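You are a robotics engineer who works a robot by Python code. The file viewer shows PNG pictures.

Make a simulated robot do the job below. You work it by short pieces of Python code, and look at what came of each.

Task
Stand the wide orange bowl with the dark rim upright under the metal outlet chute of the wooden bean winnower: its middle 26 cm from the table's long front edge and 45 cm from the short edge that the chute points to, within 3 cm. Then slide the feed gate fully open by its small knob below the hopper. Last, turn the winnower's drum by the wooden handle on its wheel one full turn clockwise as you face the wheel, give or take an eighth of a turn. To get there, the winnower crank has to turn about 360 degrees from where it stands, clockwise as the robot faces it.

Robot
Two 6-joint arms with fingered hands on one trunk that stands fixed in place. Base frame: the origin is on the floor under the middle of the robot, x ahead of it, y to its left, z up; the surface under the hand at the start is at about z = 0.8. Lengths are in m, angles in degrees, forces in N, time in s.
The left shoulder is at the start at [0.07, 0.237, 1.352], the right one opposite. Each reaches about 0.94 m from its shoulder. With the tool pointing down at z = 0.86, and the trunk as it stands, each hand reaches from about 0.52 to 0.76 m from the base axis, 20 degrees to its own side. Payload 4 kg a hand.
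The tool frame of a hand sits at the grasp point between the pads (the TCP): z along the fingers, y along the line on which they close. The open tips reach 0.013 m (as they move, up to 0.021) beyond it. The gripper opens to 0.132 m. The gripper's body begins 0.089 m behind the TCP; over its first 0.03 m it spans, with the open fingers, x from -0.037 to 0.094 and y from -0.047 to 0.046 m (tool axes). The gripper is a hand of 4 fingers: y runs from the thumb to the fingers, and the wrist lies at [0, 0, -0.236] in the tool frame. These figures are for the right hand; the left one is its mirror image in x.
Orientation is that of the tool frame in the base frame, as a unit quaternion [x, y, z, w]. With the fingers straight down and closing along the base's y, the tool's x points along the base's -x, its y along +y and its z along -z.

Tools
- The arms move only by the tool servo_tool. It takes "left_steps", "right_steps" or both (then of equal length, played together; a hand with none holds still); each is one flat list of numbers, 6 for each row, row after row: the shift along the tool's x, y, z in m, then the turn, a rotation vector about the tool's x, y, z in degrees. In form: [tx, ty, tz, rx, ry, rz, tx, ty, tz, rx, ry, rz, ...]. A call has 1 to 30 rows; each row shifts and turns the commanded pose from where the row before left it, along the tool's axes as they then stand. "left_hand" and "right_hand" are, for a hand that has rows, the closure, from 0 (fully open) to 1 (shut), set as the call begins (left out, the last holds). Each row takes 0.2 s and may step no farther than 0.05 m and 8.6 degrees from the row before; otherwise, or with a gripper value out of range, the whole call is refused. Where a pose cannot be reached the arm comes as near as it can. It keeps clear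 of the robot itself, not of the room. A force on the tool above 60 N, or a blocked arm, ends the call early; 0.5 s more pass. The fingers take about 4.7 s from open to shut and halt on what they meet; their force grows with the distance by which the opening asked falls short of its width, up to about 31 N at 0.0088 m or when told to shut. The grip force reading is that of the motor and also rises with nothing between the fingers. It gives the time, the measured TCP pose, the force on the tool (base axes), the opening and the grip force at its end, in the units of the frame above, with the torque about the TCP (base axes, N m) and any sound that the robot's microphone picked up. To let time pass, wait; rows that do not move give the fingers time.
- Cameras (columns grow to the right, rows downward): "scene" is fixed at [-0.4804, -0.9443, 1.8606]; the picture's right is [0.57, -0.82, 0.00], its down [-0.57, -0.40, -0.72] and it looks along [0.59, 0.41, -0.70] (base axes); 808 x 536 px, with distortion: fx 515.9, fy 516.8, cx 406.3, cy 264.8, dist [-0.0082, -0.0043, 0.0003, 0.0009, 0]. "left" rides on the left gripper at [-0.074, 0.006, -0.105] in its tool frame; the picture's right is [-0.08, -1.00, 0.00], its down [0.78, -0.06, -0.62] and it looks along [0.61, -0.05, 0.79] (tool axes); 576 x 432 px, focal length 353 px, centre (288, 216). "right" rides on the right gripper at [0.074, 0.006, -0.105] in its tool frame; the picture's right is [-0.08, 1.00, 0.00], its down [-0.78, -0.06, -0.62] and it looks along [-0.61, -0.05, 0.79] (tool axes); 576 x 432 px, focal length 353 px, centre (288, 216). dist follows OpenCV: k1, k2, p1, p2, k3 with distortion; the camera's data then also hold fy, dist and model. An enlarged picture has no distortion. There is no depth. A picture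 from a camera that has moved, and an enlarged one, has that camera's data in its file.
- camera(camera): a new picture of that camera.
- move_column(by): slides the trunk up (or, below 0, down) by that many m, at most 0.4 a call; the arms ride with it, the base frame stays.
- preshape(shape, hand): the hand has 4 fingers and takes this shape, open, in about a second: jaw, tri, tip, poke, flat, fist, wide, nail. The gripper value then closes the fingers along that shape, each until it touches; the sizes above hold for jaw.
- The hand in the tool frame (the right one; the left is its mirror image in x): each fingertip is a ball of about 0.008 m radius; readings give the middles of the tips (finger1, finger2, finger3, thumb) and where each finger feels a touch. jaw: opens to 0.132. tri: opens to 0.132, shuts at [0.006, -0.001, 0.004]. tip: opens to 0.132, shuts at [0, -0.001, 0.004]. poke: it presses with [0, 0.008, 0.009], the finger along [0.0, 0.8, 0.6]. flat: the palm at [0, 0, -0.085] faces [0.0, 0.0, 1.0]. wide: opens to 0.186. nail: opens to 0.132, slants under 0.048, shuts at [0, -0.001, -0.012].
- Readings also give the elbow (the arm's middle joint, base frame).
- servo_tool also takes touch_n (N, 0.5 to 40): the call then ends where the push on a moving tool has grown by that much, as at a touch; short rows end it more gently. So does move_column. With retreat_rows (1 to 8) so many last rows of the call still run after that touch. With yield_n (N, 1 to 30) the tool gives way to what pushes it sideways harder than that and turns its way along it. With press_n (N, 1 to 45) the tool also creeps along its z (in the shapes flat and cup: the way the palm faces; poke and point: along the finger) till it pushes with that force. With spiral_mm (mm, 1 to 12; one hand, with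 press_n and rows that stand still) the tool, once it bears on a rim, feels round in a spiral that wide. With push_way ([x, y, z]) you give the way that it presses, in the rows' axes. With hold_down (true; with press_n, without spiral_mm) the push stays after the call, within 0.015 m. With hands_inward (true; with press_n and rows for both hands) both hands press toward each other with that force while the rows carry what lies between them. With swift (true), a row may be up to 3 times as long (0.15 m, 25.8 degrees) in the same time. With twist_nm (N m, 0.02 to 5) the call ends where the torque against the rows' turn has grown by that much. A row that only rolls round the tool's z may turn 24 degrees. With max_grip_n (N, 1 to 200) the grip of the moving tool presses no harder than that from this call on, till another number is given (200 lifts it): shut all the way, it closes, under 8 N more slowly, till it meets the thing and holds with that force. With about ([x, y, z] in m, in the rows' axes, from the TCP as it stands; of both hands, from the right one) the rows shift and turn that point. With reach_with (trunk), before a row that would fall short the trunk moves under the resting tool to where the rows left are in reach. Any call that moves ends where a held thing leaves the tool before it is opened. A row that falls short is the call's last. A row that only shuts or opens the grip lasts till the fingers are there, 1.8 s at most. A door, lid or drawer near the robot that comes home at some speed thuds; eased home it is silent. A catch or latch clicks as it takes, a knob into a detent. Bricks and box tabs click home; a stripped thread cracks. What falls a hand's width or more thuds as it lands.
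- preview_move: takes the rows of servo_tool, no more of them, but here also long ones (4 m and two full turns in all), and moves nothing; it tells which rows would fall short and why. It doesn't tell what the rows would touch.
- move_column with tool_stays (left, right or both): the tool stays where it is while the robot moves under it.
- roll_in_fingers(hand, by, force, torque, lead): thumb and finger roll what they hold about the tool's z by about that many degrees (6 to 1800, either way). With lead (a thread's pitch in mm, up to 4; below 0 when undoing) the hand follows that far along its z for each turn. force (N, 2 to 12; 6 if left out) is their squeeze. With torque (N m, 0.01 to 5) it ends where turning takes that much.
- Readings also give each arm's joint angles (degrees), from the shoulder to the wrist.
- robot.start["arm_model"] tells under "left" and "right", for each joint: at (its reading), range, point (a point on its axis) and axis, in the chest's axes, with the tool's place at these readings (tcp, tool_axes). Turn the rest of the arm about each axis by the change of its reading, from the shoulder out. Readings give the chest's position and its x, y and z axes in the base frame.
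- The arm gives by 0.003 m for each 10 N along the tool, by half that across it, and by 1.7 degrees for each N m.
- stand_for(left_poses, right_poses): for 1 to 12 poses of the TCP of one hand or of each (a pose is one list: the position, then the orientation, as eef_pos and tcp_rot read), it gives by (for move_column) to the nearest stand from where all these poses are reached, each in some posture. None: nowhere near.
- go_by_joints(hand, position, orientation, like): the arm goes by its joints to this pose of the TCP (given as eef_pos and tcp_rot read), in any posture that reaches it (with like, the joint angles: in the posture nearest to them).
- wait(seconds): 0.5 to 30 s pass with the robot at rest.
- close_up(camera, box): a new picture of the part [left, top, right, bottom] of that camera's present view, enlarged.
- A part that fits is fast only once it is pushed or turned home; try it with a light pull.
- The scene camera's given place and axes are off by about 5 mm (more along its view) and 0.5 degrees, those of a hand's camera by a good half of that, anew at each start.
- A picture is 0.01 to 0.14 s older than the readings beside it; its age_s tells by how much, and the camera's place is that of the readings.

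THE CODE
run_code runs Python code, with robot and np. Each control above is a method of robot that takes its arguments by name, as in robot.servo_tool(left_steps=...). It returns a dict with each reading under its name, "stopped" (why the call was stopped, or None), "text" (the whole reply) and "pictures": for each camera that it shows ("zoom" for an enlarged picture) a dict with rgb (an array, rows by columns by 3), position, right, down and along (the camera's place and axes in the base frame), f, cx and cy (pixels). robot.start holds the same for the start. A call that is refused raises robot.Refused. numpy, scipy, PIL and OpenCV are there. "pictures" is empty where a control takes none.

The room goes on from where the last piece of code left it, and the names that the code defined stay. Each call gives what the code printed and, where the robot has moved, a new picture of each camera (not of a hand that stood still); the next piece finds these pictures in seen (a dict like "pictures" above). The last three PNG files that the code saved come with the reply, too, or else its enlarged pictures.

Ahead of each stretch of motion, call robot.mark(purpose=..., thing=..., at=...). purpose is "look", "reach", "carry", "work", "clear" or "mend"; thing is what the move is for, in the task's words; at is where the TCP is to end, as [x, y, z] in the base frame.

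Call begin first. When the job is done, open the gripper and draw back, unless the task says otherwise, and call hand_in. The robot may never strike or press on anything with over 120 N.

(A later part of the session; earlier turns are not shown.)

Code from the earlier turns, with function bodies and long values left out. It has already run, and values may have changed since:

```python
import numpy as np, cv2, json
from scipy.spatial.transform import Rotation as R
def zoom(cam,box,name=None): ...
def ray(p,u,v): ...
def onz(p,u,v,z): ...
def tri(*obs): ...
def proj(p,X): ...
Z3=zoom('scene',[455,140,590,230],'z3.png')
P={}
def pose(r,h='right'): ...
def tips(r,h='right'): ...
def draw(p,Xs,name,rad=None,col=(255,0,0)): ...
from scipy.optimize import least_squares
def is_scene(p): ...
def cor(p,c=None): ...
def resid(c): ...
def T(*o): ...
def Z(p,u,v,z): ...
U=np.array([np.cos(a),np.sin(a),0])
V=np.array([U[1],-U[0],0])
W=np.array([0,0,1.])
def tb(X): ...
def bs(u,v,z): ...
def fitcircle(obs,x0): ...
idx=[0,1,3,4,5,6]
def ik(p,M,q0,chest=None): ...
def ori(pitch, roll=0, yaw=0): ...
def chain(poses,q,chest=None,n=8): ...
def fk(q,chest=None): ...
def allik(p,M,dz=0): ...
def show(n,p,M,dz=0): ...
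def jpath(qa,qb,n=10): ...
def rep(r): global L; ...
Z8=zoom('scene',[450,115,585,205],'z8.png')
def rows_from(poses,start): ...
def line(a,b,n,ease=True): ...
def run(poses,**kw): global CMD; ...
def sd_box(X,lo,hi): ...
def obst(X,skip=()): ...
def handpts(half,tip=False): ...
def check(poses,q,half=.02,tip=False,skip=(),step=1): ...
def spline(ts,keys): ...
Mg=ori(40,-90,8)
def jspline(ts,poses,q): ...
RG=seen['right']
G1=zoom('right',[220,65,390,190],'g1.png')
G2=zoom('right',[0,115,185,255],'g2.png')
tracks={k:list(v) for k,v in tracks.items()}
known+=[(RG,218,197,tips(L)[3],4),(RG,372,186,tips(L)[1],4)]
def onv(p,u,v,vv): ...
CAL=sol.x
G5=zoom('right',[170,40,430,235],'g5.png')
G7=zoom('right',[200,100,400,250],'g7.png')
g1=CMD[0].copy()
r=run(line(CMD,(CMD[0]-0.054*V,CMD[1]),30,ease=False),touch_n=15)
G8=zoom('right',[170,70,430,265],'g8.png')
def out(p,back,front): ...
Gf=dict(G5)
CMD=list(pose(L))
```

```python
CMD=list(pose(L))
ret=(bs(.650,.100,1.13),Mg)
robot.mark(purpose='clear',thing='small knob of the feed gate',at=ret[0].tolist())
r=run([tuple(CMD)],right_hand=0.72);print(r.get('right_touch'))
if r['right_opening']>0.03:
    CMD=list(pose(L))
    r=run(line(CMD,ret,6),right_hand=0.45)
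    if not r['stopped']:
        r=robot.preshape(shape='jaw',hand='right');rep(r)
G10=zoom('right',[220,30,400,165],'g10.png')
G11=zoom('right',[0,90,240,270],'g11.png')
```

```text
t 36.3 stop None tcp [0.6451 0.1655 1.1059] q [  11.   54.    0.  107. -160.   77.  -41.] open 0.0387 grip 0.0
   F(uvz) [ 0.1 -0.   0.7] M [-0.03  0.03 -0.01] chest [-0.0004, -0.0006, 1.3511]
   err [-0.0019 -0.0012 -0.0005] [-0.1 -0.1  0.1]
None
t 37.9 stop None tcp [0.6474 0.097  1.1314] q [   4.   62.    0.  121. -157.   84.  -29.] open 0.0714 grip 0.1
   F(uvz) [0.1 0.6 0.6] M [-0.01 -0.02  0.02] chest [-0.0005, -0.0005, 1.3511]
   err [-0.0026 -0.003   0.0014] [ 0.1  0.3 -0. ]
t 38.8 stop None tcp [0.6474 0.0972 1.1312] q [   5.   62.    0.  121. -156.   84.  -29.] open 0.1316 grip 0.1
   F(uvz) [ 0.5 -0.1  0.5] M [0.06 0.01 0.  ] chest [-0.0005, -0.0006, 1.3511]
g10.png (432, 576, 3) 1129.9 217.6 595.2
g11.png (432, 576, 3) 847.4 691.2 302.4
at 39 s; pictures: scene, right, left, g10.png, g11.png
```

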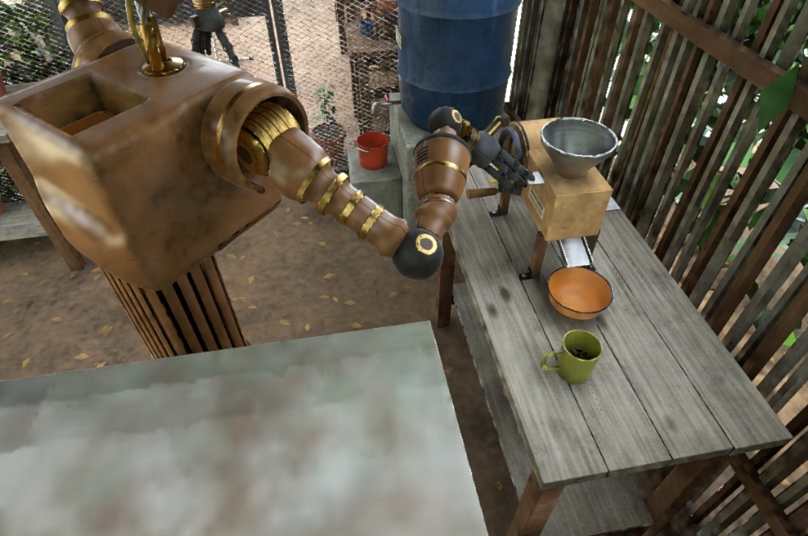

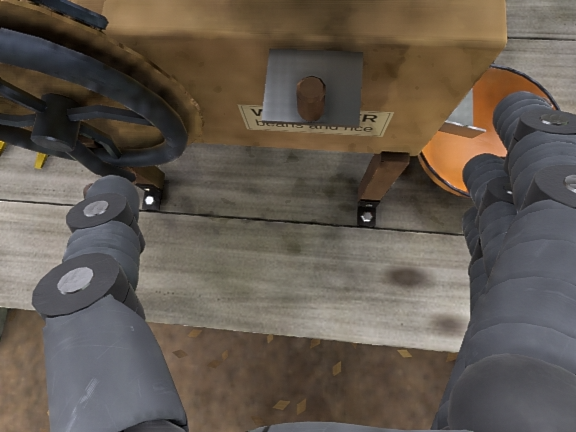

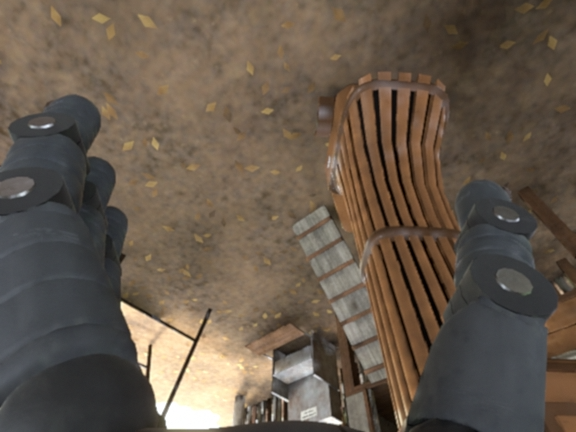

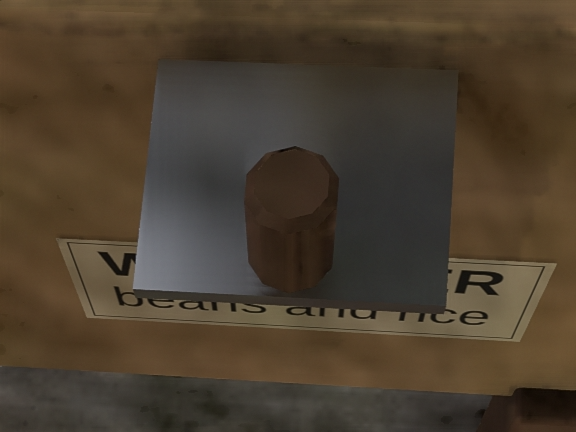

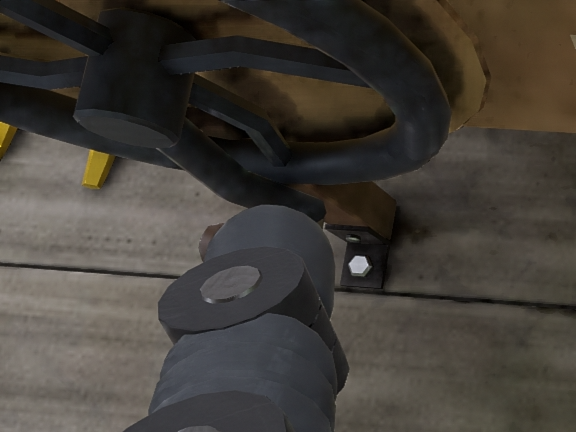

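```python
out(G10,[(160,60),(458,70)],[(134,289),(446,304)])
tracks['hub'].append((G11,126,130));tracks['bolt_far'].append((G11,359,265))
print(T(*tracks['hub']),tb(T(*tracks['hub'])[0]))
CMD=list(pose(L));ch=L['chest position']
qr,_=ik(*CMD,L['right_joint angles'],ch)
Mc0=ori(3,0,6);pc=(bs(.832,.012,.922),Mc0)
qc,e=ik(*pc,[15,-1,0,64,-102,-47,-74],ch);print(qr.round(),qc.round(),e)
def bez(x,n):
    a_=np.zeros(7);b_=np.zeros(7);a_[idx]=x[:6];b_[idx]=x[6:]
    return [qr*(1-s)+qc*s+3*(1-s)**2*s*a_+3*(1-s)*s*s*b_ for s in np.linspace(0,1,n+1)]
def f(x):
    qs=bez(x,12);r=list(x*0.0006);ps=[fk(q,ch)[:2] for q in qs]
    for i in range(1,13):
        p,M=ps[i];h=max(.066-i*0.0056,.03)
        c=min(obst(p+M@np.array(y),('bowl','mug','hopper'))[0]-rr for y,rr in [handpts(h)[j] for j in (0,1,7,8,11,12)])
        r+=[8*max(0.036-c,0),0.02*max(-5-qs[i][1],0)]+list(p-ps[i-1][0])+list(0.15*R.from_matrix(ps[i-1][1].T@M).as_rotvec())
    return np.array(r)
so=least_squares(f,np.zeros(12),x_scale=10,diff_step=None,max_nfev=25);print(so.x.round(1),so.cost)
qs=bez(so.x,24);path2=[(p,R.from_matrix(M).as_matrix()) for p,M in [fk(q,ch)[:2] for q in qs[1:]]]
for q in qs[::2]: print(q.round())
check(path2,qr,half=np.maximum(.066-np.arange(25)*.0028,.03))
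print(robot.preview_move(right_steps=rows_from(path2,CMD))['text'])
```

```text
width 0.0497 out 0.0418 scaled 0.0417
(array([ 0.729 , -0.4378,  1.0309]), [0.0006, 0.001, 0.0005, 0.0005, 0.0013]) [0.8322 0.1469 1.0309]
[   5.   62.    0.  121. -157.   84.  -30.] [  2.  -6.   0.  83. -97. -40. -85.] 2.884911828532847e-14
[-11.5   0.5  16.7   2.4   4.    7.4   2.1   4.8   6.  -20.2   7.2   0.2] 0.023223500949267405
[   5.   62.    0.  121. -157.   84.  -30.]
[   3.   56.    0.  121. -152.   75.  -33.]
[   1.   51.    0.  120. -147.   66.  -37.]
[   0.   46.    0.  119. -144.   56.  -41.]
[  -0.   40.    0.  117. -140.   46.  -45.]
[  -0.   35.    0.  114. -137.   37.  -50.]
[   0.   30.    0.  110. -134.   26.  -55.]
[   1.   24.    0.  106. -130.   16.  -60.]
[   2.   19.    0.  102. -126.    6.  -65.]
[   2.   13.    0.   97. -120.   -5.  -71.]
[   3.    7.    0.   92. -114.  -16.  -76.]
[   3.    1.    0.   87. -107.  -28.  -81.]
[  2.  -6.   0.  83. -97. -40. -85.]
0 [0.677 0.079 1.108] [   4.   59.    0.  121. -154.   80.  -32.] 0.0 clr 0.032 gate 11 step 0.000 0.0
1 [0.704 0.062 1.091] [   3.   56.    0.  121. -152.   75.  -33.] 0.0 clr 0.032 knob 11 step 0.037 6.7
2 [0.73  0.046 1.078] [   2.   53.    0.  121. -150.   70.  -35.] 0.0 clr 0.046 gate 11 step 0.033 6.3
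3 [0.753 0.032 1.069] [   1.   51.    0.  120. -147.   66.  -37.] 0.0 clr 0.056 wheel 11 step 0.029 5.9
4 [0.775 0.02  1.064] [   0.   48.    0.  120. -146.   61.  -39.] 0.0 clr 0.066 wheel 11 step 0.025 5.7
5 [0.795 0.01  1.063] [   0.   46.    0.  119. -144.   56.  -41.] 0.0 clr 0.075 wheel 11 step 0.022 5.5
6 [0.814 0.003 1.063] [  -0.   43.    0.  118. -142.   51.  -43.] 0.0 clr 0.082 wheel 11 step 0.020 5.3
7 [ 0.83  -0.001  1.066] [  -0.   40.    0.  117. -140.   46.  -45.] 0.0 clr 0.087 wheel 11 step 0.017 5.2
8 [ 0.844 -0.004  1.07 ] [  -0.   38.    0.  115. -139.   41.  -48.] 0.0 clr 0.091 wheel 11 step 0.015 5.1
9 [ 0.857 -0.004  1.075] [  -0.   35.    0.  114. -137.   37.  -50.] 0.0 clr 0.092 wheel 11 step 0.013 5.1
10 [ 0.867 -0.002  1.08 ] [  -0.   33.    0.  112. -136.   32.  -53.] 0.0 clr 0.092 wheel 11 step 0.012 5.1
11 [0.875 0.001 1.085] [   0.   30.    0.  110. -134.   26.  -55.] 0.0 clr 0.091 wheel 11 step 0.010 5.1
12 [0.882 0.005 1.089] [   1.   27.    0.  108. -132.   21.  -58.] 0.0 clr 0.088 wheel 11 step 0.009 5.2
13 [0.886 0.011 1.092] [   1.   24.    0.  106. -130.   16.  -60.] 0.0 clr 0.084 wheel 11 step 0.008 5.3
14 [0.888 0.017 1.093] [   1.   22.    0.  104. -128.   11.  -63.] 0.0 clr 0.079 wheel 11 step 0.007 5.4
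15 [0.887 0.024 1.092] [   2.   19.    0.  102. -126.    6.  -65.] 0.0 clr 0.073 wheel 11 step 0.007 5.6
16 [0.885 0.031 1.087] [   2.   16.    0.   99. -123.    0.  -68.] 0.0 clr 0.068 wheel 11 step 0.008 5.8
17 [0.881 0.037 1.079] [   2.   13.    0.   97. -120.   -5.  -71.] 0.0 clr 0.064 wheel 11 step 0.011 6.0
18 [0.876 0.042 1.066] [   2.   10.    0.   95. -117.  -11.  -73.] 0.0 clr 0.061 wheel 11 step 0.015 6.4
19 [0.868 0.045 1.048] [   3.    7.    0.   92. -114.  -16.  -76.] 0.0 clr 0.051 handle 10 step 0.019 6.7
20 [0.86  0.044 1.025] [   3.    4.    0.   90. -111.  -22.  -78.] 0.0 clr 0.033 handle 12 step 0.025 7.2
21 [0.851 0.04  0.997] [   3.    1.    0.   87. -107.  -28.  -81.] 0.0 clr 0.024 handle 9 step 0.031 7.8
22 [0.841 0.03  0.962] [   2.   -2.    0.   85. -102.  -34.  -83.] 0.0 clr 0.005 handle 11 step 0.037 8.4
23 [0.832 0.012 0.922] [  2.  -6.   0.  83. -97. -40. -85.] 0.0 clr 0.035 handle 9 step 0.045 9.1
every row is in reach
right fingertips at the last pose, as now bent (base frame): [[0.621, -0.359, 0.846], [0.636, -0.342, 0.849], [0.65, -0.323, 0.846], [0.641, -0.346, 0.994]]
at 39 s; pictures: scene
```

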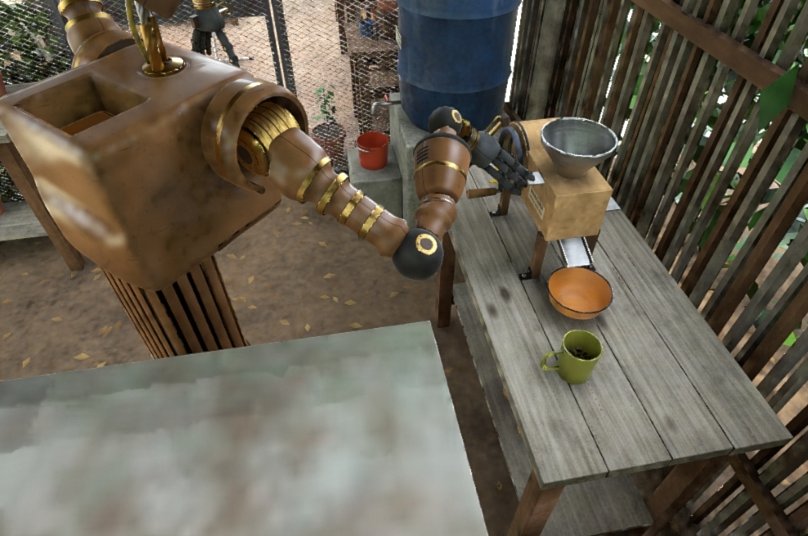

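```python
def bez(x,n):
    A=np.zeros((3,7));A[:,idx]=x.reshape(3,6)
    return [qr*(1-s)+qc*s+4*(1-s)**3*s*A[0]+6*(1-s)**2*s*s*A[1]+4*(1-s)*s**3*A[2] for s in np.linspace(0,1,n+1)]
def f(x):
    qs=bez(x,24);r=list(x*0.0003);ps=[fk(q,ch)[:2] for q in qs]
    for i in range(1,25):
        p,M=ps[i];h=max(.066-i*0.0028,.03);c=1
        if i<4 or i>17:
            c=min(obst(p+M@np.array(y),('bowl','mug','hopper'))[0]-rr for y,rr in [handpts(h)[j] for j in (7,9,11,12)])
        r+=[8*max(0.03-c,0),0.02*max(-6.5-qs[i][1],0)]+list(p-ps[i-1][0])+list(0.15*R.from_matrix(ps[i-1][1].T@M).as_rotvec())
    return np.array(r)
so=least_squares(f,np.zeros(18),x_scale=10,max_nfev=25);print(so.x.round(1),so.cost)
qs=bez(so.x,26);path2=[(p,R.from_matrix(M).as_matrix()) for p,M in [fk(q,ch)[:2] for q in qs[1:]]]
check(path2,qr,half=np.maximum(.066-np.arange(27)*.0028,.03))
print(robot.preview_move(right_steps=rows_from(path2,CMD))['text'])
Mc=ori(0,0,0)
ext=path2[1::2]+[(bs(.832+.114*np.sin(t),.095,1.03-.114*np.cos(t)),Mc) for t in np.radians(np.arange(0,361,30))]
print(robot.preview_move(right_steps=rows_from(ext,CMD))['text'])
```

```text
[-11.6  16.8  18.9  -1.1  10.3  21.3  -8.4  27.3 -17.6  -5.6 -13.    8.1
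 -22.9  -9.    9.4 -18.3  -6.9  -0.9] 0.005058373342143301
0 [0.664 0.084 1.119] [   4.   61.    0.  122. -155.   81.  -29.] 0.0 clr 0.046 gate 11 step 0.000 0.0
1 [0.679 0.075 1.107] [   2.   61.    0.  122. -153.   77.  -29.] 0.0 clr 0.032 gate 11 step 0.021 4.3
2 [0.692 0.068 1.095] [   1.   61.    0.  121. -151.   73.  -29.] 0.0 clr 0.029 gate 11 step 0.019 4.2
3 [0.705 0.064 1.083] [  -1.   60.    0.  120. -149.   68.  -30.] 0.0 clr 0.031 gate 11 step 0.018 4.1
4 [0.717 0.061 1.071] [  -2.   59.    0.  119. -147.   63.  -31.] 0.0 clr 0.037 gate 11 step 0.017 4.1
5 [0.728 0.06  1.06 ] [  -3.   58.    0.  117. -145.   57.  -33.] 0.0 clr 0.041 wheel 11 step 0.016 4.1
6 [0.739 0.059 1.048] [  -4.   56.    0.  115. -144.   52.  -34.] 0.0 clr 0.034 wheel 11 step 0.015 4.2
7 [0.748 0.059 1.038] [  -5.   54.    0.  113. -142.   46.  -36.] 0.0 clr 0.032 wheel 11 step 0.014 4.2
8 [0.757 0.058 1.027] [  -5.   52.    0.  110. -140.   41.  -39.] 0.0 clr 0.033 wheel 11 step 0.014 4.3
9 [0.765 0.057 1.017] [  -6.   50.    0.  108. -139.   35.  -41.] 0.0 clr 0.035 wheel 11 step 0.013 4.4
10 [0.772 0.056 1.008] [  -7.   47.    0.  106. -137.   29.  -44.] 0.0 clr 0.037 wheel 11 step 0.012 4.5
11 [0.778 0.053 0.998] [  -7.   43.    0.  104. -136.   24.  -47.] 0.0 clr 0.041 wheel 11 step 0.011 4.7
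12 [0.784 0.05  0.99 ] [  -8.   40.    0.  102. -134.   18.  -50.] 0.0 clr 0.046 wheel 11 step 0.011 4.8
13 [0.789 0.045 0.982] [  -9.   36.    0.  100. -132.   13.  -53.] 0.0 clr 0.037 handle 7 step 0.010 5.0
14 [0.793 0.04  0.975] [  -9.   32.    0.   99. -131.    8.  -56.] 0.0 clr 0.030 handle 7 step 0.010 5.1
15 [0.796 0.034 0.969] [  -9.   28.    0.   97. -129.    3.  -59.] 0.0 clr 0.026 handle 7 step 0.009 5.3
16 [0.799 0.028 0.964] [  -9.   24.    0.   96. -127.   -2.  -62.] 0.0 clr 0.024 handle 7 step 0.009 5.5
17 [0.801 0.022 0.96 ] [  -9.   20.    0.   95. -125.   -7.  -65.] 0.0 clr 0.026 handle 7 step 0.008 5.7
18 [0.803 0.016 0.956] [  -9.   16.    0.   94. -122.  -12.  -68.] 0.0 clr 0.029 handle 7 step 0.007 5.9
19 [0.805 0.01  0.952] [  -9.   12.    0.   93. -120.  -16.  -71.] 0.0 clr 0.031 handle 9 step 0.007 6.0
20 [0.807 0.006 0.948] [  -8.    8.    0.   92. -117.  -20.  -74.] 0.0 clr 0.033 handle 9 step 0.006 6.1
21 [0.81  0.003 0.945] [  -7.    4.    0.   90. -114.  -25.  -76.] 0.0 clr 0.035 handle 9 step 0.006 6.2
22 [0.813 0.002 0.94 ] [  -5.    1.    0.   89. -110.  -29.  -79.] 0.0 clr 0.036 handle 9 step 0.006 6.2
23 [0.818 0.002 0.935] [  -3.   -2.    0.   87. -107.  -32.  -81.] 0.0 clr 0.036 handle 9 step 0.007 6.1
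24 [0.824 0.006 0.929] [  -1.   -4.    0.   85. -102.  -36.  -83.] 0.0 clr 0.036 handle 9 step 0.009 6.0
25 [0.832 0.012 0.922] [  2.  -6.   0.  83. -97. -40. -85.] 0.0 clr 0.035 handle 9 step 0.012 5.9
every row is in reach
right fingertips at the last pose, as now bent (base frame): [[0.62, -0.359, 0.846], [0.636, -0.342, 0.849], [0.649, -0.323, 0.846], [0.641, -0.346, 0.994]]
right hand would fall short: row 9 (row 9: joint 4 at its end (1 is at the shoulder); short by 0.012 m and 9.0 degrees; another posture of the arm reaches the last pose; with reach_with the robot looks for a place from which the rows are in reach)
right fingertips at the last pose, as now bent (base frame): [[0.68, -0.419, 0.84], [0.697, -0.403, 0.843], [0.712, -0.386, 0.84], [0.696, -0.403, 0.988]]
at 39 s; pictures: scene
```

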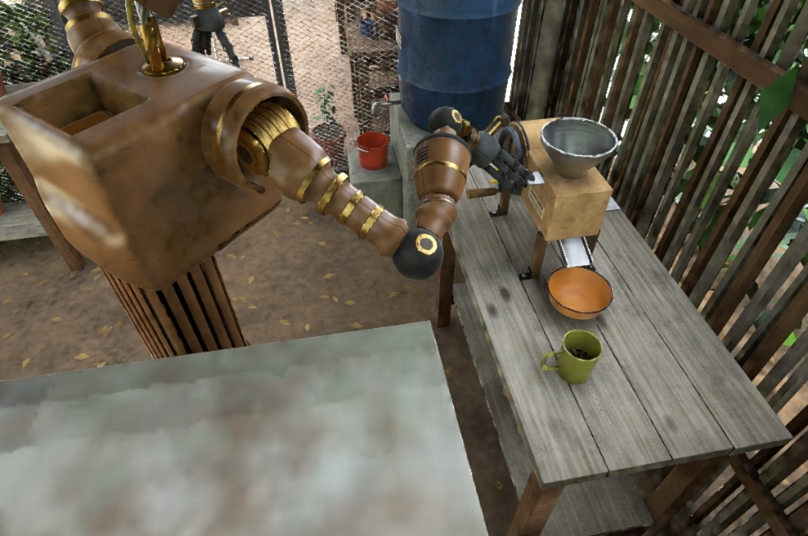

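```python
res=[]
for pos in [(.815,0.0,.935),(.80,0.0,.93),(.81,-.015,.93)]:
  for pit,rol,yaw in [(5,0,20),(10,-10,20),(10,-20,25),(15,0,25),(5,0,30),(15,-20,15)]:
    pp=(bs(*pos),ori(pit,rol,yaw));q1,e=ik(*pp,qc,ch);best=(1,)
    for s in np.linspace(0,1,31):
        p,M,js=fk(qr*(1-s)+q1*s,ch)
        for j,(x,rr) in enumerate(handpts(.066)):
            o=obst(p+M@np.array(x));best=min(best,(round(float(o[0]-rr),3),o[1],j,round(float(s),2)))
    print(pos,(pit,rol,yaw),q1.round(),round(e,4),best)
```

```text
(0.815, 0.0, 0.935) (5, 0, 20) [ -7.   1.   0.  96. -79. -26. -99.] 0.0 (0.011, 'handle', 11, 0.9)
(0.815, 0.0, 0.935) (10, -10, 20) [  -6.    2.    0.   99.  -62.  -28. -125.] 0.0 (0.016, 'handle', 9, 0.9)
(0.815, 0.0, 0.935) (10, -20, 25) [  -8.    5.    0.  100.  -54.  -24. -139.] 0.0 (0.017, 'handle', 9, 0.9)
(0.815, 0.0, 0.935) (15, 0, 25) [  -7.    5.    0.  103.  -40.  -30. -133.] 0.0 (0.021, 'handle', 11, 0.9)
(0.815, 0.0, 0.935) (5, 0, 30) [  -9.    8.    0.   97.  -70.  -17. -102.] 0.0 (0.017, 'handle', 11, 0.87)
(0.815, 0.0, 0.935) (15, -20, 15) [  -4.   -1.    0.  100.  -56.  -36. -143.] 0.0 (0.017, 'handle', 7, 0.9)
(0.8, 0.0, 0.93) (5, 0, 20) [ -8.   3.   0.  96. -79. -26. -96.] 0.0 (0.011, 'handle', 11, 0.87)
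(0.8, 0.0, 0.93) (10, -10, 20) [  -8.    3.    0.  100.  -62.  -28. -123.] 0.0 (0.019, 'handle', 9, 0.9)
(0.8, 0.0, 0.93) (10, -20, 25) [  -9.    7.    0.  101.  -55.  -24. -136.] 0.0 (0.02, 'gate', 11, 0.07)
(0.8, 0.0, 0.93) (15, 0, 25) [  -9.    7.    0.  103.  -40.  -29. -130.] 0.0 (0.022, 'knob', 11, 0.07)
(0.8, 0.0, 0.93) (5, 0, 30) [-10.  10.   0.  98. -73. -17. -97.] 0.0 (0.017, 'handle', 11, 0.87)
(0.8, 0.0, 0.93) (15, -20, 15) [  -6.    1.    0.  101.  -55.  -36. -142.] 0.0 (0.017, 'handle', 7, 0.9)
(0.81, -0.015, 0.93) (5, 0, 20) [ -9.   0.   0.  97. -82. -25. -96.] 0.0 (0.018, 'gate', 11, 0.07)
(0.81, -0.015, 0.93) (10, -10, 20) [  -9.    0.    0.  100.  -64.  -28. -123.] 0.0 (0.02, 'gate', 11, 0.07)
(0.81, -0.015, 0.93) (10, -20, 25) [ -10.    4.    0.  101.  -57.  -24. -138.] 0.0 (0.02, 'gate', 11, 0.07)
(0.81, -0.015, 0.93) (15, 0, 25) [  -9.    4.    0.  104.  -42.  -29. -132.] 0.0 (0.022, 'knob', 11, 0.07)
(0.81, -0.015, 0.93) (5, 0, 30) [-11.   7.   0.  99. -74. -16. -98.] 0.0 (0.019, 'gate', 11, 0.07)
(0.81, -0.015, 0.93) (15, -20, 15) [  -7.   -2.    0.  102.  -58.  -36. -142.] 0.0 (0.019, 'knob', 11, 0.07)
at 39 s; pictures: none, as the robot has not moved
```

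```python
pp=(bs(.812,-.018,.93),ori(10,0,22));q1,e=ik(*pp,qc,ch);best={}
for s in np.linspace(0,1,61):
    p,M,js=fk(qr*(1-s)+q1*s,ch)
    for j,(x,rr) in enumerate(handpts(.066)):
        o=obst(p+M@np.array(x));best[o[1]]=min(best.get(o[1],1),round(float(o[0]-rr),3))
print(q1.round(),e,best)
if min(best.values())>=0.018:
    robot.mark(purpose='reach',thing='wooden handle on the wheel',at=bs(.837,.095,.916).tolist())
    r=robot.go_by_joints(hand='right',position=pp[0].tolist(),orientation=R.from_matrix(pp[1]).as_quat().tolist(),like=q1.tolist());rep(r)
```

```text
[  -9.    1.    0.  101.  -62.  -26. -115.] 4.650213750054496e-11 {'wheel': 0.043, 'knob': 0.049, 'hopper': 0.086, 'gate': 0.02, 'body': 0.062, 'handle': 0.027, 'table': 0.05}
t 42.6 stop None tcp [ 0.8125 -0.0178  0.9303] q [ -10.    1.    0.  101.  -63.  -26. -114.] open 0.1319 grip 0.1
   F(uvz) [-0.6 -0.4  0.3] M [ 0.01 -0.    0.  ] chest [-0.0006, -0.0006, 1.3511]
at 43 s; pictures: scene, right
```

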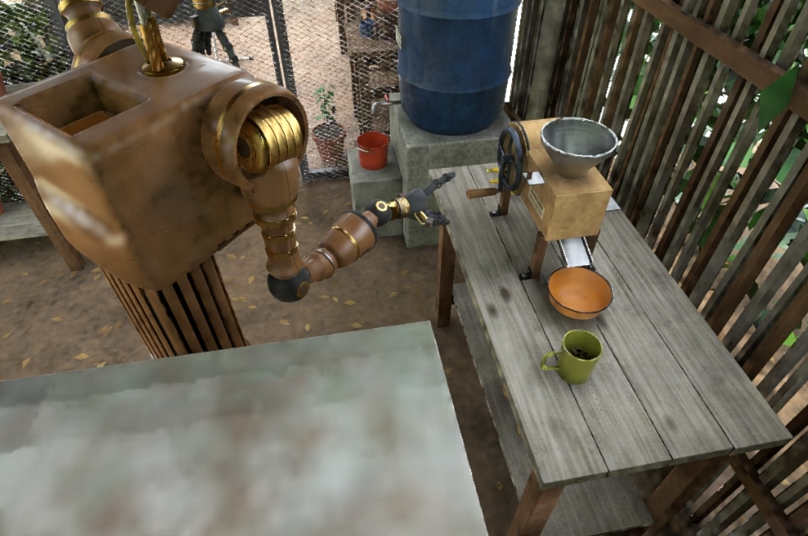

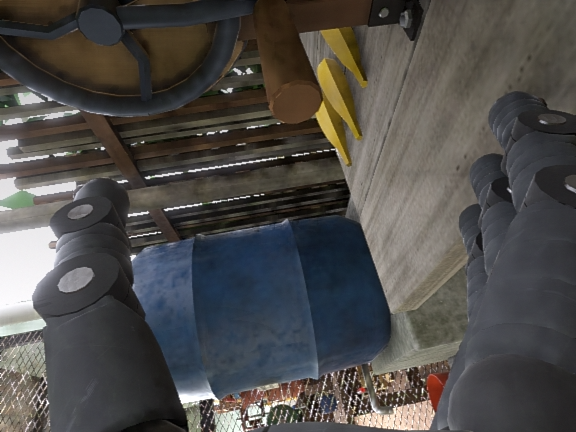

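```python
RH=seen['right']
H1=zoom('right',[50,0,150,75],'h1.png')
H2=zoom('right',[245,60,345,135],'h2.png')
Z14=zoom('scene',[415,130,565,230]);draw(cor(Z14),tips(L),'z14.png',0.008)
print(proj(cor(H1),T(*tracks['hub'])[0]),proj(cor(H2),P['handle_end']),proj(cor(RH),P['bolt_far']))
```

```text
h1.png (432, 576, 3) 2033.8 1370.9 1244.2
h2.png (432, 576, 3) 2033.8 247.7 898.6
None (539, 808, 3) 2777.1 -46.8 725.3
[218.4998 141.2528] [271.9629 261.5107] [396.9787  19.7726]
at 43 s; pictures: h1.png, h2.png, z14.png
```

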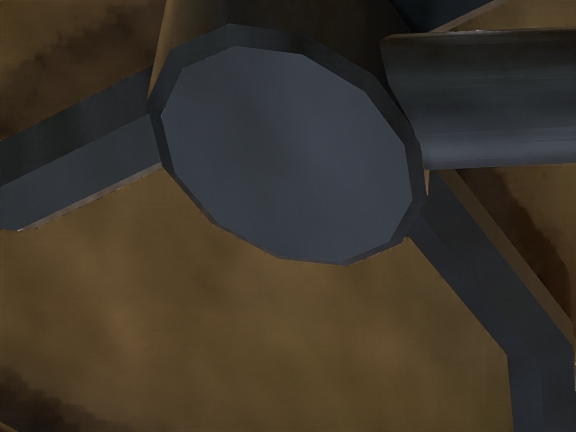

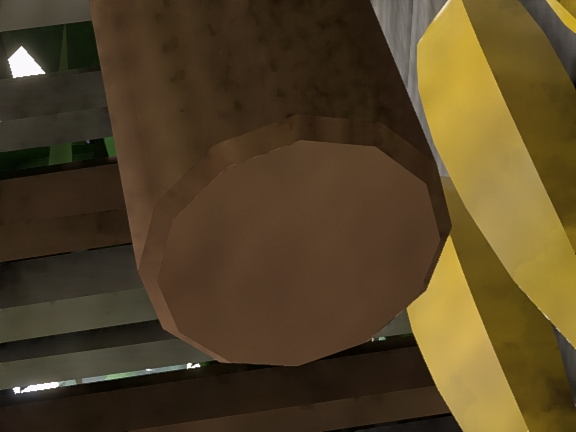

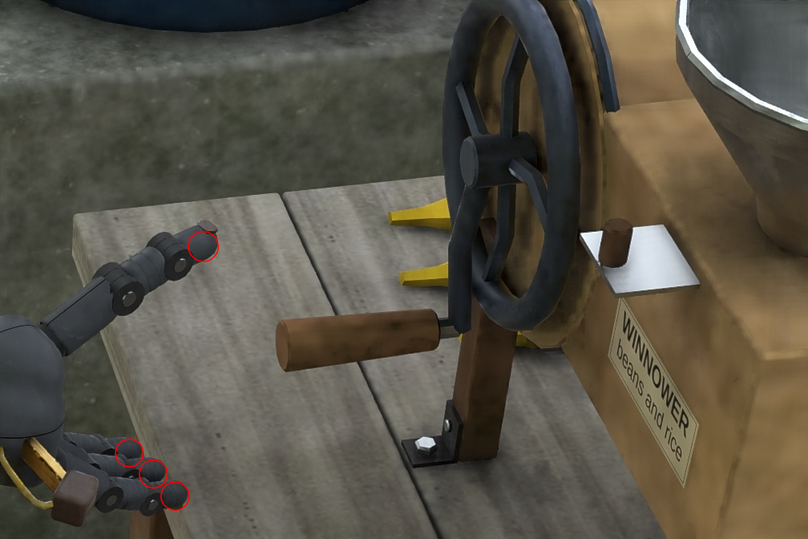

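```python
print('this view alone',tb(onv(H1,288,155,.147)),tb(onv(H2,298,252,.055)),tb(onv(RH,403,18,.158)))
H3=zoom('right',[350,0,450,75],'h3.png')
tracks['hub']+=[(H1,288,155),(Z14,468,161)];tracks['handle_end']+=[(H2,298,252),(Z14,282,345)];tracks['bolt_far'].append((RH,403,18))
TH_=tips(L)
known+=[(Z14,203,243,TH_[3],2),(Z14,175,494,TH_[0],2),(Z14,152,471,TH_[1],2),(Z14,129,450,TH_[2],2)]
sol=least_squares(resid,CAL,x_scale=0.005);CAL2=sol.x;print(CAL2,sol.cost)
old=CAL.copy();CAL=CAL2
for k,o in tracks.items():
    P[k],e=T(*o);print(k,tb(P[k]),e)
for p,u,v,X,s in known: print((proj(cor(p),X)-[u,v]).round(1),end=' ')
```

```text
this view alone [0.8346 0.147  1.0245] [0.8368 0.055  0.9138] [0.8616 0.158  0.8078]
h3.png (432, 576, 3) 2033.8 -357.1 1244.2
[ 0.0003 -0.0019 -0.0061 -0.0056 -0.0068 -0.0001 -0.0039  0.0018 -0.0036
 -0.0035  0.0005  0.0004] 27.06839545657384
bolt_far [0.8644 0.1599 0.8074] [0.0003, 0.0006, 0.0003, 0.0007, 0.001]
bolt_near [0.5739 0.1602 0.8073] [0.0006, 0.0004, 0.0006]
handle_end [0.8375 0.0554 0.9137] [0.0002, 0.0006, 0.0003, 0.0002, 0.0007]
hub [0.8363 0.1497 1.0252] [0.0006, 0.0017, 0.001, 0.0003, 0.0013, 0.0004, 0.0004]
knobtop [0.6462 0.1637 1.1118] [0.0002, 0.0001, 0.0003]
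plateA [0.6713 0.1574 1.0903] [0.0003, 0.0003, 0.0001]
plateB [0.6213 0.1572 1.0905] [0.0004, 0.0002, 0.0002]
plateC [0.6216 0.187  1.0908] [0.0002, 0.0003, 0.0002]
plateD [0.6711 0.1872 1.0907] [0.0001, 0.0002, 0.0002]
lab1 [0.7017 0.1874 1.0282] [0.0002, 0.0004, 0.0003]
lab2 [0.5915 0.1867 1.0302] [0.0004, 0.0003, 0.0001]
lab3 [0.5919 0.1874 0.9895] [0.0002, 0.0002]
lab4 [0.7019 0.1876 0.9879] [0.0001, 0.0001]
chuteFront [0.4818 0.2295 0.9247] [0.0, 0.0]
chuteBack [0.4822 0.2977 0.9246] [0.0008, 0.0008]
y1 [1.1276 0.2173 0.7855] [0.0002, 0.0002]
y2 [1.0466 0.2005 0.7954] [0.0003, 0.0003]
[ 1.1 -1.9] [-1.2 -5.9] [-2.  -0.5] [ 4.9 -0.8] [ 5.  -2.2] [ 2.6 -1. ] [ 1.7 -2.9] [-5.8 -1.9] [-0.9 -0.3] [-0.7 -2.2] [ 0.5 -1.2] [-0.4 -1.1]
at 43 s; pictures: h3.png
```

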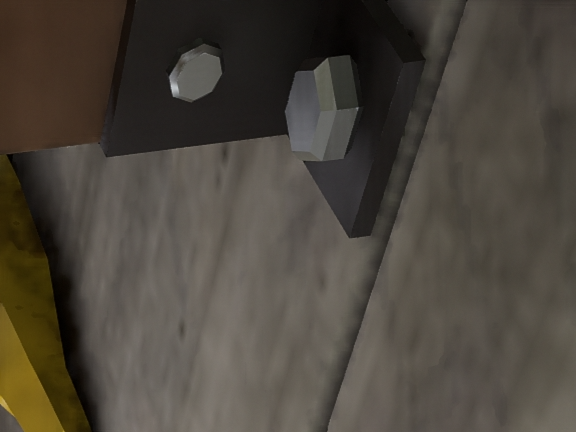

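```python
tracks['bolt_far'][-1]=(H3,304,114)
sol=least_squares(resid,CAL,x_scale=0.005);CAL=sol.x
for k in ('hub','handle_end','bolt_far','bolt_near'): P[k],e=T(*tracks[k]);print(k,tb(P[k]))
CMD=list(pose(L));c=tb(CMD[0])
path3=spline([0,9,15],[[*c,10,0,22],[.836,.045,.9145,1,0,3],[.837,.095,.9127,0,0,0]])
check(path3,L['right_joint angles'],half=np.maximum(.066-np.arange(27)*.0028,.025),step=2)
circ=[(bs(.837+.1113*np.sin(t),.095,1.024-.1113*np.cos(t)),Mc) for t in np.radians(np.arange(24,361,24))]
pv=robot.preview_move(right_steps=rows_from(path3+circ,CMD))['text'];print(pv)
if pv.startswith('every row'):
    r=run(path3,right_hand=0.66);print(r.get('right_touch'))
    Z15=zoom('scene',[430,140,565,230],'z15.png')
```

```text
hub [0.8363 0.1497 1.0252]
handle_end [0.8375 0.0554 0.9137]
bolt_far [0.8649 0.16   0.807 ]
bolt_near [0.5739 0.1603 0.8071]
0 [ 0.816 -0.012  0.928] [  -7.   -1.    0.   98.  -71.  -28. -108.] 0.0 clr 0.046 table 11 step 0.000 0.0
2 [0.824 0.002 0.923] [ -3.  -3.   0.  91. -86. -32. -95.] 0.0 clr 0.045 table 11 step 0.008 3.0
4 [0.83  0.015 0.919] [  1.  -4.   0.  84. -95. -37. -87.] 0.0 clr 0.043 table 12 step 0.008 2.4
6 [0.834 0.03  0.916] [   5.   -4.    0.   78. -100.  -41.  -81.] 0.0 clr 0.037 table 12 step 0.008 1.8
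8 [0.836 0.045 0.914] [   8.   -4.    0.   73. -102.  -44.  -78.] 0.0 clr 0.031 handle 0 step 0.008 1.0
10 [0.837 0.061 0.914] [  11.   -3.    0.   69. -102.  -46.  -76.] 0.0 clr 0.024 handle 0 step 0.008 0.7
12 [0.837 0.078 0.913] [  14.   -2.    0.   64. -103.  -47.  -74.] 0.0 clr 0.018 handle 0 step 0.008 0.5
14 [0.837 0.095 0.913] [  17.   -1.    0.   61. -103.  -47.  -73.] 0.0 clr 0.012 handle 0 step 0.009 0.1
every row is in reach
right fingertips at the last pose, as now bent (base frame): [[0.682, -0.418, 0.839], [0.699, -0.402, 0.839], [0.715, -0.385, 0.839], [0.698, -0.4, 0.989]]
t 46.6 stop None tcp [0.8377 0.0928 0.9127] q [  16.   -1.    0.   62. -103.  -46.  -73.] open 0.0444 grip 0.1
   F(uvz) [ 0.2 -0.1 -0.2] M [-0.01  0.02  0.01] chest [-0.0001, -0.0002, 1.3511]
   err [ 0.0007 -0.0022  0.    ] [ 0.  -0.5 -0.2]
None
z15.png (539, 808, 3) 3085.1 -141.7 745.9
at 47 s; pictures: scene, right, z15.png
```

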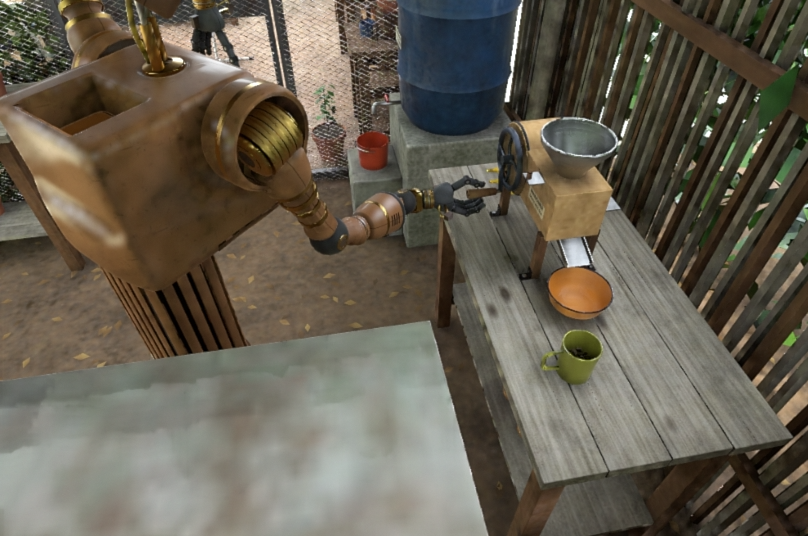

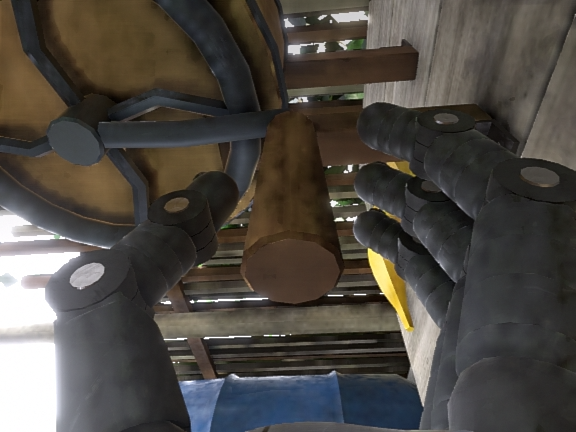

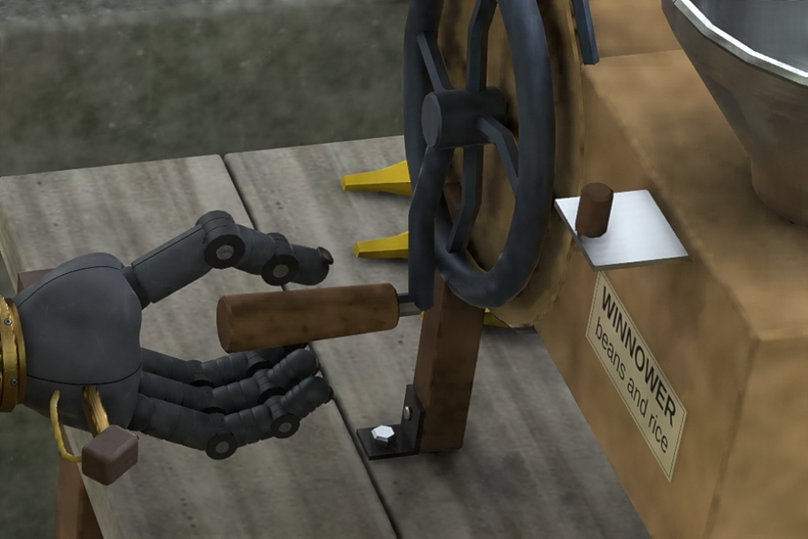

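```python
RI=seen['right']
print('hub',tb(onv(RI,74,143,.1497)),'end',tb(onv(RI,292,271,.0554)))
CMD=list(pose(L))
r=run([tuple(CMD)],right_hand=1.0,max_grip_n=14);print(r['right_fingertips'],r.get('right_touch'),r.get('right_mean force'))
I1=zoom('right',[170,80,490,320],'i1.png')
```

```text
hub [0.8364 0.1497 1.0253] end [0.8377 0.0554 0.9146]
t 49.1 stop None tcp [0.8381 0.0943 0.9152] q [  16.   -1.    0.   62. -102.  -46.  -73.] open 0.0147 grip 14.7
   F(uvz) [0.8 0.5 3.4] M [ 0.06 -0.01 -0.01] chest [-0.0009, -0.0002, 1.3511]
   err [0.0004 0.0016 0.0025] [0.1 0.1 0. ]
[[0.0226, 0.0009, 0.0021], [-0.0004, 0.0186, 0.0045], [-0.0229, -0.0001, 0.0032], [0.0004, -0.0197, 0.0031]] [None, [0.0011, 0.0137, 0.0053], None, [0.0013, -0.013, 0.0022]] [0.07, -0.05, 0.77]
i1.png (432, 576, 3) 635.6 212.4 244.8
at 49 s; pictures: scene, right, i1.png
```

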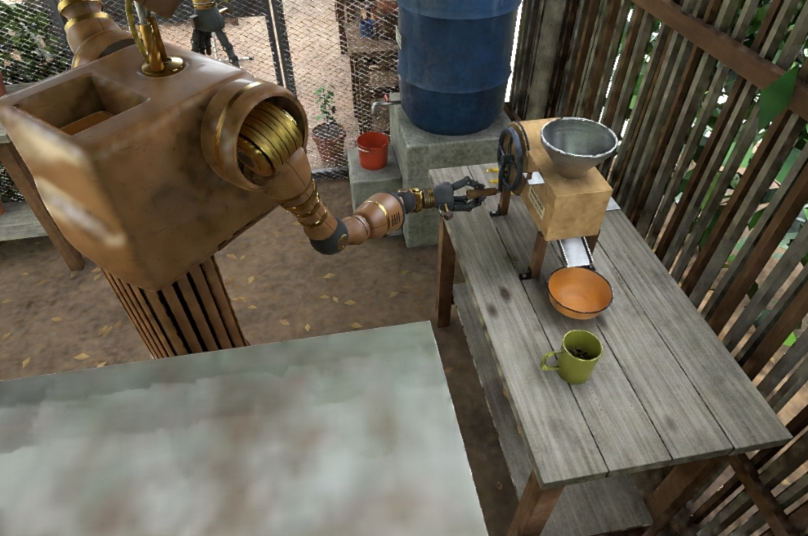

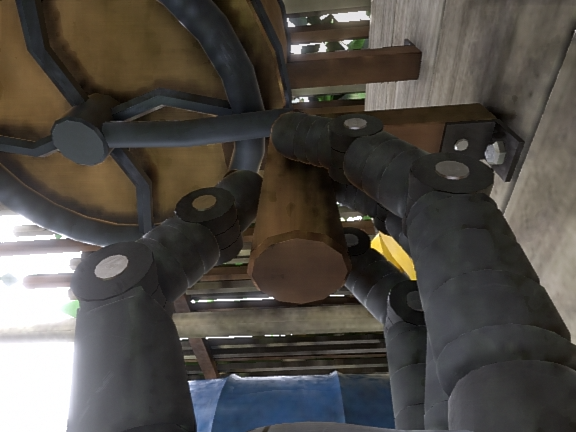

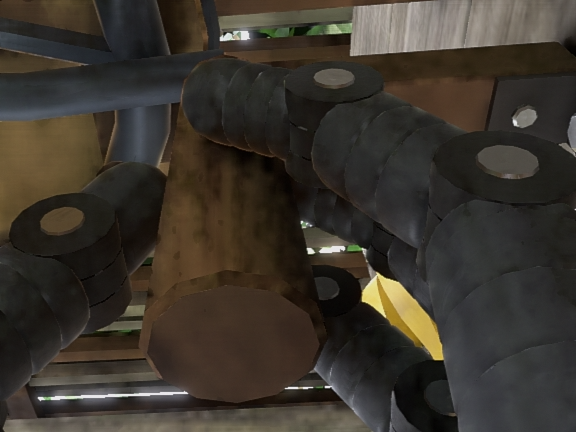

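```python
CMD=list(pose(L));RC_=0.111;th0=np.degrees(np.arctan2(.0013,.111))
c0=CMD[0]-RC_*np.sin(np.radians(th0))*U+RC_*np.cos(np.radians(th0))*W;Mh=CMD[1].copy();print(tb(c0))
def cp(t): t=np.radians(t+th0);return (c0+RC_*np.sin(t)*U-RC_*np.cos(t)*W,Mh)
def angs(a,b,n):
    w=np.ones(n);w[[0,-1]]=.35;w[[1,-2]]=.75;return a+(b-a)*np.cumsum(w)/w.sum()
robot.mark(purpose='work',thing="winnower's drum, by the wooden handle on its wheel",at=cp(360)[0].tolist())
r=run([cp(t) for t in angs(0,120,18)]);print(r['right_fingertips'],r.get('right_touch'),r['text'][-200:])
Z15=zoom('scene',[420,105,585,215],'z15.png')
```

```text
[0.8368 0.0943 1.0262]
t 53.2 stop None tcp [0.9318 0.0935 1.0811] q [  26.   -9.    0.   75.  -88.  -48. -105.] open 0.0088 grip 14.4
   F(uvz) [-0.3  1.3 -2.4] M [0.04 0.01 0.  ] chest [-0.0, -0.001, 1.3511]
   err [-0.0005 -0.0008 -0.0017] [ 0.  -0.1  0.1]
[[0.0227, -0.0033, 0.0016], [-0.001, 0.0214, 0.0069], [-0.0229, -0.0024, 0.0029], [-0.0001, -0.0174, 0.0019]] [None, [-0.0024, 0.017, 0.0073], [-0.0159, 0.0038, -0.0033], [-0.0021, -0.0103, 0.0034]] he tool's z of: [270.0, -60.0]
trunk travel left (down, up): [-0.835, 0.105]
chest position: [-0.0, -0.001, 1.3511]
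chest axes: [[1.0, 0.0005, -0.0006], [-0.0005, 1.0, 0.0004], [0.0006, -0.0004, 1.0]]
z15.png (539, 808, 3) 2523.8 -67.0 781.6
at 53 s; pictures: scene, right, z15.png
```

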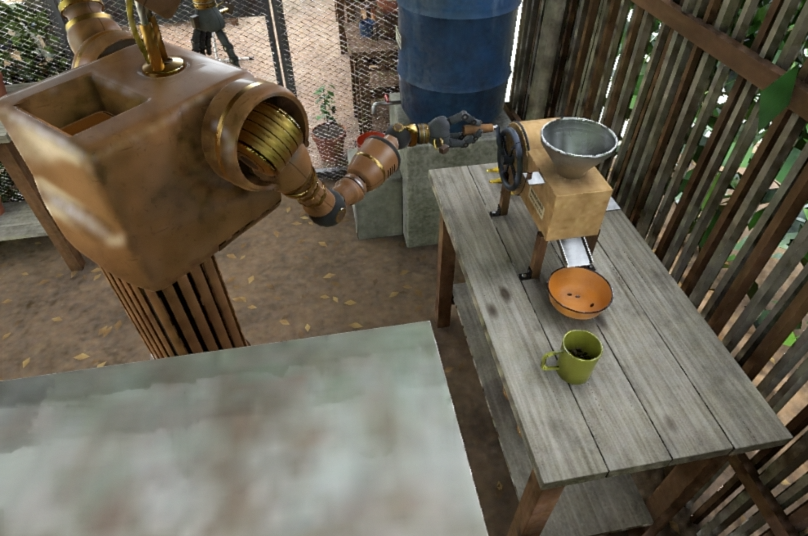

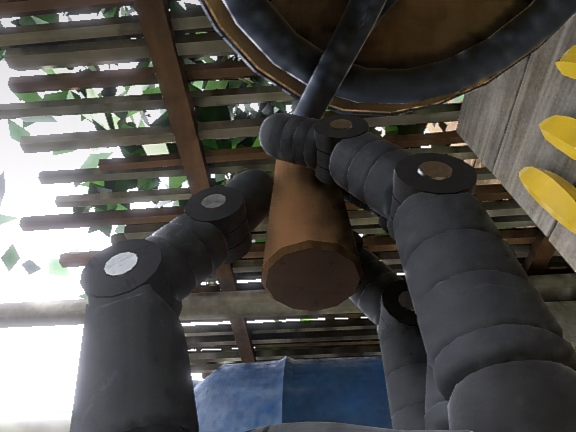

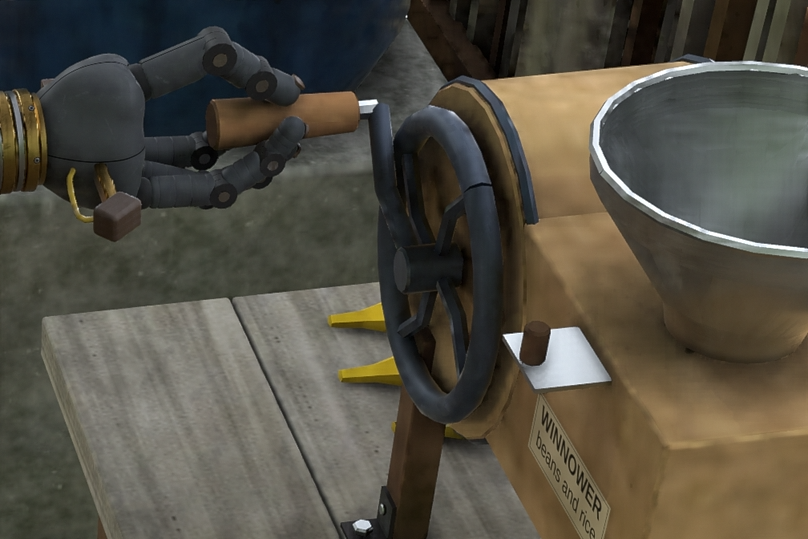

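```python
CMD=[pose(L)[0],Mh]
r=run([cp(t) for t in angs(120,360,30)]);print(r['right_fingertips'],r.get('right_touch'),r['text'][-200:])
Z15=zoom('scene',[430,140,565,230],'z15.png')
Z16=zoom('scene',[490,225,670,345],'z16.png')
```

```text
t 59.6 stop None tcp [0.8369 0.0944 0.9147] q [  16.   -1.    0.   62. -102.  -47.  -73.] open 0.0088 grip 13.5
   F(uvz) [-3.7  0.4 -0.9] M [ 0.    0.13 -0.04] chest [-0.0008, -0.0011, 1.3511]
   err [-0.0012  0.0001 -0.0005] [-0.1  0.1  0.2]
[[0.0239, -0.0003, 0.0032], [-0.0001, 0.0171, 0.0047], [-0.0233, -0.0038, 0.002], [-0.0002, -0.0199, 0.0041]] [[0.0185, -0.001, 0.0027], [0.0008, 0.0122, 0.0055], None, [0.0024, -0.0141, 0.0044]]  the tool's z of: [240.0, -100.0]
trunk travel left (down, up): [-0.835, 0.105]
chest position: [-0.0008, -0.0011, 1.3511]
chest axes: [[1.0, 0.0001, 0.0], [-0.0001, 1.0, 0.0005], [0.0, -0.0005, 1.0]]
z15.png (539, 808, 3) 3085.1 -141.7 745.9
z16.png (539, 808, 3) 2311.8 -375.1 178.8
at 60 s; pictures: scene, right, z15.png, z16.png
```

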